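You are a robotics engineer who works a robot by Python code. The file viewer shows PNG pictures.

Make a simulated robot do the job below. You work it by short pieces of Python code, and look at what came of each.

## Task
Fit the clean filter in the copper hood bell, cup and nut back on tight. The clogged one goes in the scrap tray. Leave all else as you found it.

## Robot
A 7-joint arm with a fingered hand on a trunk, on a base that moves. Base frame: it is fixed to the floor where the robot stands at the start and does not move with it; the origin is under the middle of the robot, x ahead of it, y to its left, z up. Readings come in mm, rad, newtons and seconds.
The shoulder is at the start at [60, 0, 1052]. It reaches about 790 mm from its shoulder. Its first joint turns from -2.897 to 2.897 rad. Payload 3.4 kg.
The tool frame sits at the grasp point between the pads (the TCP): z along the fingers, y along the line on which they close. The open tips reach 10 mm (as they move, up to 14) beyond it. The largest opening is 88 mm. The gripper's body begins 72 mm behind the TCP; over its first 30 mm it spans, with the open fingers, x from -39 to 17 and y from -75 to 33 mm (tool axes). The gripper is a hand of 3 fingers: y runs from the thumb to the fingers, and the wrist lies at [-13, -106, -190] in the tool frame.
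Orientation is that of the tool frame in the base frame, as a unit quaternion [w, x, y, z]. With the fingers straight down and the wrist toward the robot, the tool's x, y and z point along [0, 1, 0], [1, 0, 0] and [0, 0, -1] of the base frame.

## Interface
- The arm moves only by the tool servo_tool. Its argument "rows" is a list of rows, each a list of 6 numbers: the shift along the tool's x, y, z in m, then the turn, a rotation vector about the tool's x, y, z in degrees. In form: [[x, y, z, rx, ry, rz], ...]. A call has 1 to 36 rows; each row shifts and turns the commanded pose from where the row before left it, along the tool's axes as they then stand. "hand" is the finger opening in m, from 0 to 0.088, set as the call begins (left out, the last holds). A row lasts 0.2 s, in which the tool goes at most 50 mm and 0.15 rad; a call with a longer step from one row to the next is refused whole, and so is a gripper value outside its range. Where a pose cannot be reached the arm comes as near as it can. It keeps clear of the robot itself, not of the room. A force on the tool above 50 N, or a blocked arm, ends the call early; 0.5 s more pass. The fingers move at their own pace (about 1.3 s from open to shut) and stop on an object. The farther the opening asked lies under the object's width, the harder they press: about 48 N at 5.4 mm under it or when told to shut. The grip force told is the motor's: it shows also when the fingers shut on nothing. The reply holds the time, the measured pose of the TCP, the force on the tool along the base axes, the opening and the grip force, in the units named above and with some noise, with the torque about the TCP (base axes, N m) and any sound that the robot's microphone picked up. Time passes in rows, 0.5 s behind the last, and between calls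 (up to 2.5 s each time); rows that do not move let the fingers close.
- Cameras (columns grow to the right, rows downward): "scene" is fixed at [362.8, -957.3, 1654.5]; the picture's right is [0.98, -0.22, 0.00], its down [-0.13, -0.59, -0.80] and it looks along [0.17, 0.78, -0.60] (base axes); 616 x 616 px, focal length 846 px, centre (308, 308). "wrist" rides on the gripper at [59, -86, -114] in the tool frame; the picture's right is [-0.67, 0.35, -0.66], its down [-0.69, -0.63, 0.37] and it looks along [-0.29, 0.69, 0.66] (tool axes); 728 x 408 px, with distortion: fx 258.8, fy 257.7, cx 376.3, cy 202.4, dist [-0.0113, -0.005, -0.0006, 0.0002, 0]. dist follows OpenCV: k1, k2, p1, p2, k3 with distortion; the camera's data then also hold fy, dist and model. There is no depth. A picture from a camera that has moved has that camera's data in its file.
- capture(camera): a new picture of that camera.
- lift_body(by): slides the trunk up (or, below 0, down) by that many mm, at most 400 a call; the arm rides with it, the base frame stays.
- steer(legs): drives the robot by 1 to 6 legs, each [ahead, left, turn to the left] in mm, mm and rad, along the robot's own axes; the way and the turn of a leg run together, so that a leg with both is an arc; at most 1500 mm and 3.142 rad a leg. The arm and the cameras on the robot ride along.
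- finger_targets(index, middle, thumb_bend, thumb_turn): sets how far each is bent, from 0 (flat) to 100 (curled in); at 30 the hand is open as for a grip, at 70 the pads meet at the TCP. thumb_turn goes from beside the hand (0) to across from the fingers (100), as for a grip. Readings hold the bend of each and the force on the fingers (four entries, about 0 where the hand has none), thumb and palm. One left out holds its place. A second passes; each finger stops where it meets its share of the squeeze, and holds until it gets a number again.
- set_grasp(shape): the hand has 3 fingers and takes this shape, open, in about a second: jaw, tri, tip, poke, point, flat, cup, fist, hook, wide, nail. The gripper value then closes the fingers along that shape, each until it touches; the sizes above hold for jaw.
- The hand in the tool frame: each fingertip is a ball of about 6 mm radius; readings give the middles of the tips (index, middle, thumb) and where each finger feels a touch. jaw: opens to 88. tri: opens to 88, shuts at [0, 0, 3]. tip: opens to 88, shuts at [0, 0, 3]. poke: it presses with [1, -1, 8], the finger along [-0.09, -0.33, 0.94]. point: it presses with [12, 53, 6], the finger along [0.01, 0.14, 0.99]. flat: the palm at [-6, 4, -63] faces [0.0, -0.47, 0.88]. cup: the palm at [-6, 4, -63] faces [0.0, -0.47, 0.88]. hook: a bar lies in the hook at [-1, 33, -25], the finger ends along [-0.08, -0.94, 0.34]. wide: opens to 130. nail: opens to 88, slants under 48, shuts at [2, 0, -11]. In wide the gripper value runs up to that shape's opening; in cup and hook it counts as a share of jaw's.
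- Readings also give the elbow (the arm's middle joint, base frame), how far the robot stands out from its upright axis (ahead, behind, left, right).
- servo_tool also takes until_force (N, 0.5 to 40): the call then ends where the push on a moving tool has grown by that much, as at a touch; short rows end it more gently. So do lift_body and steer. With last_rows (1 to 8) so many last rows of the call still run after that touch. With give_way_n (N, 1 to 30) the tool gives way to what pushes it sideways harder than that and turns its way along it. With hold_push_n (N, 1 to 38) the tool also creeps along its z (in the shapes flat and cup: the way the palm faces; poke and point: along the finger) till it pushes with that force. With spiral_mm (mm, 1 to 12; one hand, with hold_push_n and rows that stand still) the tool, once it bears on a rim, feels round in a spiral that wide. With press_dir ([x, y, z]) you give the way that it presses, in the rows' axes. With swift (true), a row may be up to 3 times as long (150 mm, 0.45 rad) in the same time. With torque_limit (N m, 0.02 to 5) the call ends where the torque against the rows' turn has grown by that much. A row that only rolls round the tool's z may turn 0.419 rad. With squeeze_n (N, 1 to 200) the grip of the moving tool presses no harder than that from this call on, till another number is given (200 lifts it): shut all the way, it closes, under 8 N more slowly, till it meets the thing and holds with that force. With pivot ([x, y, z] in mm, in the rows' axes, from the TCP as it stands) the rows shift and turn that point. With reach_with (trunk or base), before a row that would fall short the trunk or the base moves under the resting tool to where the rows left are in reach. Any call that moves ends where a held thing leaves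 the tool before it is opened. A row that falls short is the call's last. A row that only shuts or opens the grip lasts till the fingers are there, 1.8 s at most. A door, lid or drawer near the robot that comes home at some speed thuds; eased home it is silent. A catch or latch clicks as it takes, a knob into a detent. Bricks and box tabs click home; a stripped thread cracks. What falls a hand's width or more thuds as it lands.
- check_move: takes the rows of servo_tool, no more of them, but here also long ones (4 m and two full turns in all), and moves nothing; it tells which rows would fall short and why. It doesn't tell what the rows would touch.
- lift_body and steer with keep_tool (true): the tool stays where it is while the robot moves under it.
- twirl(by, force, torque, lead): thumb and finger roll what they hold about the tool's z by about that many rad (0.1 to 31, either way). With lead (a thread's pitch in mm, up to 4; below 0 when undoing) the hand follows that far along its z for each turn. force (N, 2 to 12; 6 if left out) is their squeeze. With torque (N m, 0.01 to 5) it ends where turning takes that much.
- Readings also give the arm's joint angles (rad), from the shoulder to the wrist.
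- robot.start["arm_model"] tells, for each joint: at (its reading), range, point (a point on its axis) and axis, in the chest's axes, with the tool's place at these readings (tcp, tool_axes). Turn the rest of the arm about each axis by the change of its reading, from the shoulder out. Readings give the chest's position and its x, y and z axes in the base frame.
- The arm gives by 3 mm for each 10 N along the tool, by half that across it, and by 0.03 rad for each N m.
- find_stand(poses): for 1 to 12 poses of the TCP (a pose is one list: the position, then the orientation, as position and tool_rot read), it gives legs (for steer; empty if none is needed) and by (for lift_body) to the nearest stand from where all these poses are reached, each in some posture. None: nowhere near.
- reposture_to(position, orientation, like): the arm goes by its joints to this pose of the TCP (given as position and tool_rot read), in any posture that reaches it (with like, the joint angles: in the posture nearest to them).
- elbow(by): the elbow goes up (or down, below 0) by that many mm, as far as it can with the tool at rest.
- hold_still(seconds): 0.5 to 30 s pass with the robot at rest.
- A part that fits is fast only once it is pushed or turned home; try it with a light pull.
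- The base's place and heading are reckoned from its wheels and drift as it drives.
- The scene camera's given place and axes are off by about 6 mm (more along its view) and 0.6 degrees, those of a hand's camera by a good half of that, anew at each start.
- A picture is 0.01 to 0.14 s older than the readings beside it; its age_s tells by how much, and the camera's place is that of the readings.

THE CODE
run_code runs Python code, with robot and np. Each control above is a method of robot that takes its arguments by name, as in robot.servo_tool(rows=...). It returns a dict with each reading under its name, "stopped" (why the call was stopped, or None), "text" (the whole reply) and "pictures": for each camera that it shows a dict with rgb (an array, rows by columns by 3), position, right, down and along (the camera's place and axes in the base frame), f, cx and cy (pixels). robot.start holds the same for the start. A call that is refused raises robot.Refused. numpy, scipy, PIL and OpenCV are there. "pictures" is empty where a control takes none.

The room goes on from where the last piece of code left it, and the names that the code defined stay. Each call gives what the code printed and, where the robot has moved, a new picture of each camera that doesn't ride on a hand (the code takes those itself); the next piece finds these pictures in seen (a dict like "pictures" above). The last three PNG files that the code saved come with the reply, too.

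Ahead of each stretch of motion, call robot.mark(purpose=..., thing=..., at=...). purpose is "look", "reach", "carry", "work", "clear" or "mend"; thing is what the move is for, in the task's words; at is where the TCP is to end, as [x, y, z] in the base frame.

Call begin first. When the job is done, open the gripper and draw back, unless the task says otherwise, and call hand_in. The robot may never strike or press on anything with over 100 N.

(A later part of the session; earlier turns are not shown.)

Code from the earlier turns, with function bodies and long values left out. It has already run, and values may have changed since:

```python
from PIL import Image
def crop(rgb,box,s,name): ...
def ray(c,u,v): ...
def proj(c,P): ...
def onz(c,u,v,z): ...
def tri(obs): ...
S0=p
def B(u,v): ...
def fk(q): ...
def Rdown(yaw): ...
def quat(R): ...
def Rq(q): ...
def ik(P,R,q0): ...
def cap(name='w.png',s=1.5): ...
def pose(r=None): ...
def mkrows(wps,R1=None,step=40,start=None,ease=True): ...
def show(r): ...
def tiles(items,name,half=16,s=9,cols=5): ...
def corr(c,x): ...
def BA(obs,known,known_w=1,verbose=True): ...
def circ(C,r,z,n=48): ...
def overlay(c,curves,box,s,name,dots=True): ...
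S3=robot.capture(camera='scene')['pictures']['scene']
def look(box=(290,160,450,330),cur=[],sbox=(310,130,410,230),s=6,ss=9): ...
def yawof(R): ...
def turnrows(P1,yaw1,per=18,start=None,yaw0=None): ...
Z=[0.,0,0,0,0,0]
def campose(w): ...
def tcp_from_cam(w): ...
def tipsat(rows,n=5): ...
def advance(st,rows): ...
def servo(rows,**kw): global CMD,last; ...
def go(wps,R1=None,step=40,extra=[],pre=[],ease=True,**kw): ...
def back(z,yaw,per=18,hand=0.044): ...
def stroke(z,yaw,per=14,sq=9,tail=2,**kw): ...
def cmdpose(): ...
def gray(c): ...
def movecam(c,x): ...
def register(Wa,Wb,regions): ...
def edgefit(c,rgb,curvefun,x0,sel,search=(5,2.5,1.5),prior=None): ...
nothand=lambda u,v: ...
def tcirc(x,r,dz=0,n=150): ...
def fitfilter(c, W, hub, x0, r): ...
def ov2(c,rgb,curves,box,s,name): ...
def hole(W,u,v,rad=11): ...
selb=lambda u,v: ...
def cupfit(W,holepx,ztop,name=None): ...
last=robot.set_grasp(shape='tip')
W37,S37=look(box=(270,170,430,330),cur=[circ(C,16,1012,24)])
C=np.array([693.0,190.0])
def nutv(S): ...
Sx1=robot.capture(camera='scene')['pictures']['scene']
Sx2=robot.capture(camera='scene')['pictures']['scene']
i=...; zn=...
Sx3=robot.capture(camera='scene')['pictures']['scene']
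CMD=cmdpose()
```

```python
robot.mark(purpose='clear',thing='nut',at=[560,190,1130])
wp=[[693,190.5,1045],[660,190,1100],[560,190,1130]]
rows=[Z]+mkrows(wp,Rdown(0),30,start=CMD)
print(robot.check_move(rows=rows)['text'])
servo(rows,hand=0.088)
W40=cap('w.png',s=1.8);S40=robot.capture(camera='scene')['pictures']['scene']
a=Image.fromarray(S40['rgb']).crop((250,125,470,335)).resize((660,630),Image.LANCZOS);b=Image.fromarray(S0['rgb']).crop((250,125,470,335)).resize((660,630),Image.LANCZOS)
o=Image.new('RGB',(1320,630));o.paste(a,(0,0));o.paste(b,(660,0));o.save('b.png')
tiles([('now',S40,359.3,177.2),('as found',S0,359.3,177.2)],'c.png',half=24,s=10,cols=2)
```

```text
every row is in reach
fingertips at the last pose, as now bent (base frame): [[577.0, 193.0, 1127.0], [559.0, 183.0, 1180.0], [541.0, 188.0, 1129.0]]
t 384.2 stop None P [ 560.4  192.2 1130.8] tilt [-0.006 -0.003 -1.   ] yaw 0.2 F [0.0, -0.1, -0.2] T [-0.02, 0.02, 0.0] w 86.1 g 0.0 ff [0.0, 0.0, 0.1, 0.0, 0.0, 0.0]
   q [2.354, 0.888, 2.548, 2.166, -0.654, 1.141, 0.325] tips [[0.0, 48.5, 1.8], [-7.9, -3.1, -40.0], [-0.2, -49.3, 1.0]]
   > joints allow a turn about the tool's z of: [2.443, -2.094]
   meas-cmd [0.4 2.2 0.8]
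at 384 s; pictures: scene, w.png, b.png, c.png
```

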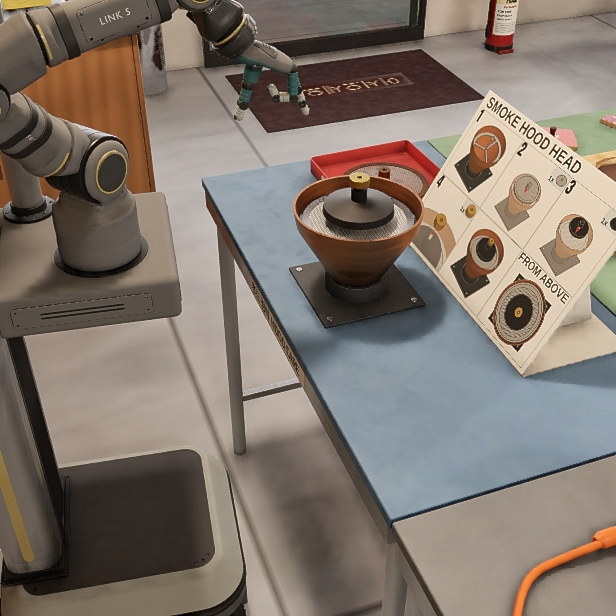

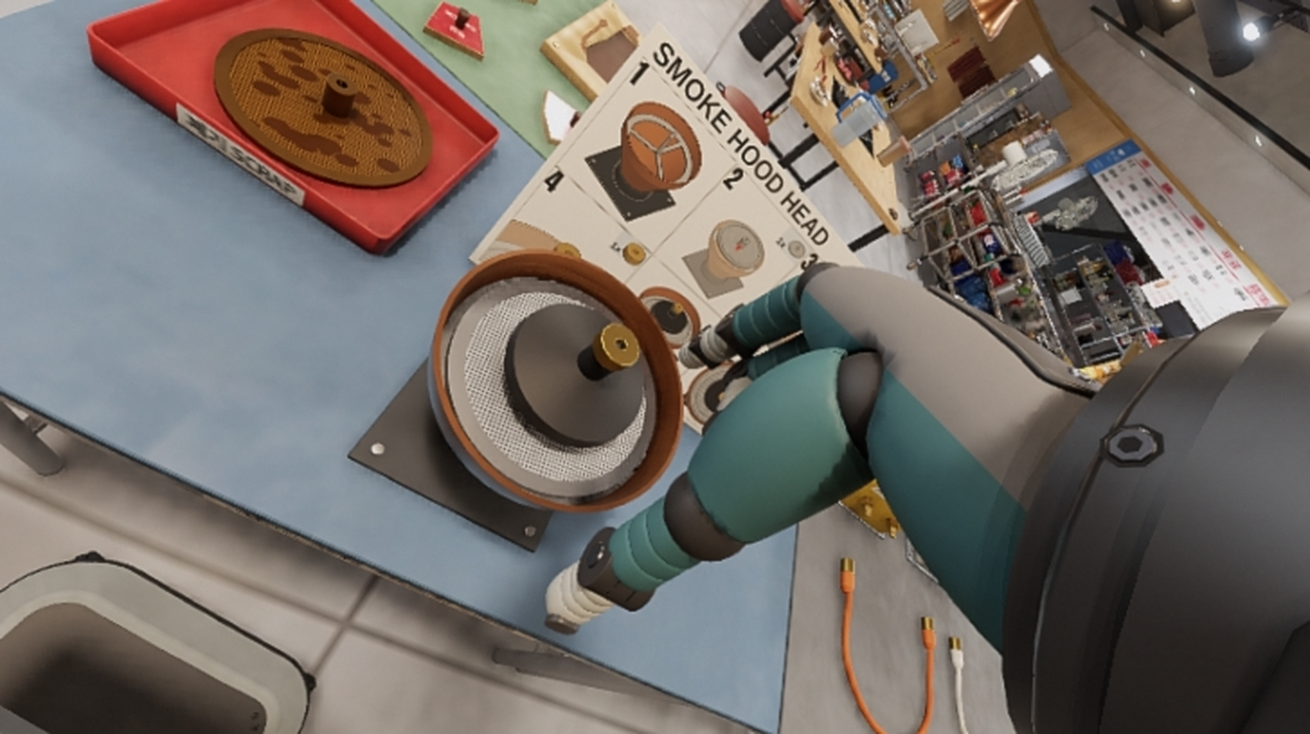

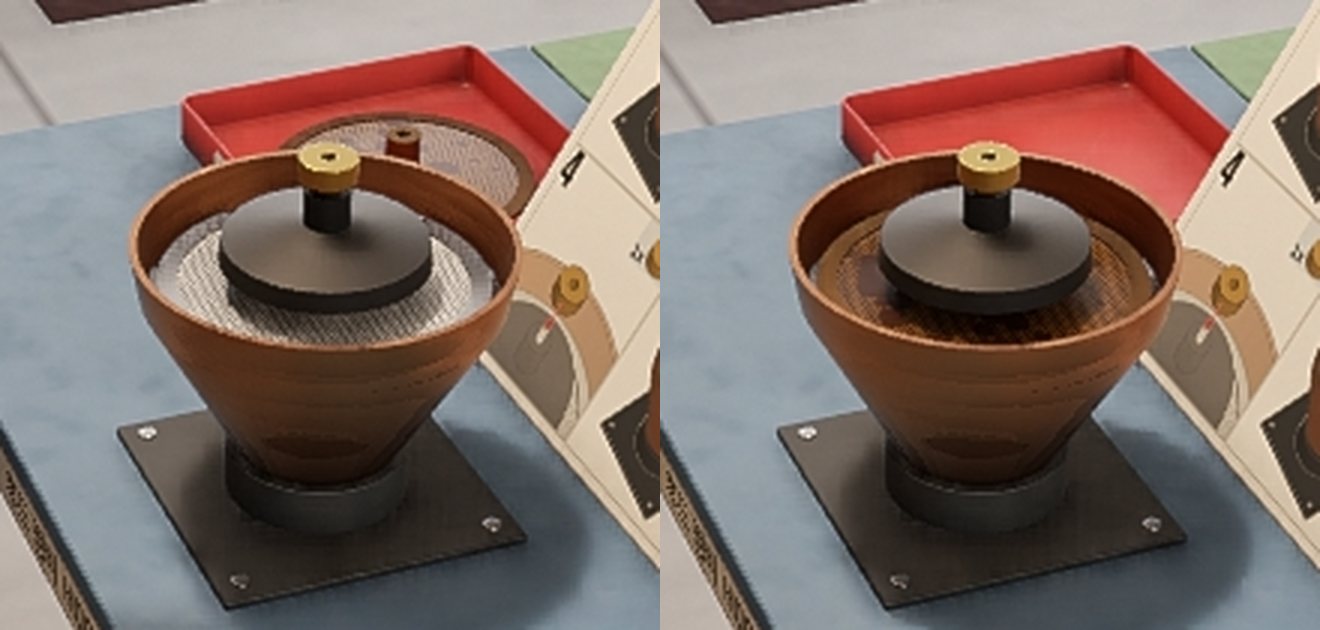

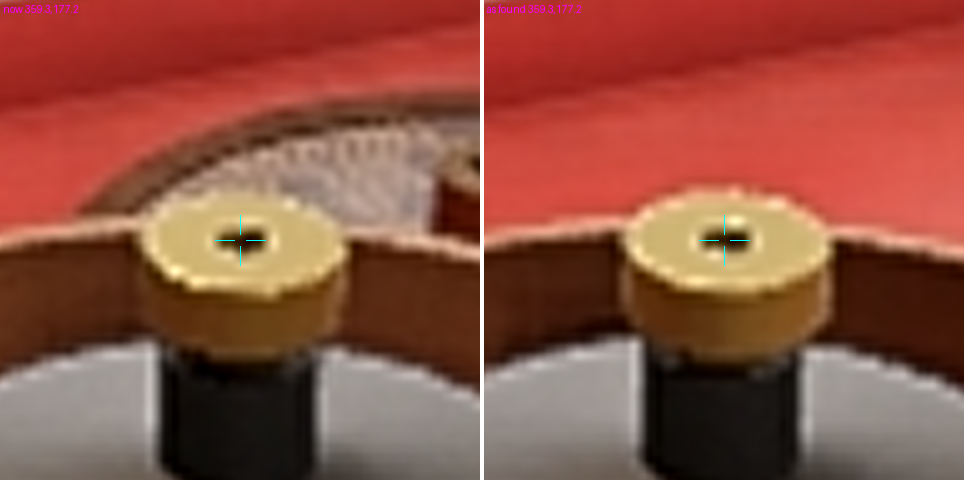

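Request:
hand_in()

```text
Handed in.
```

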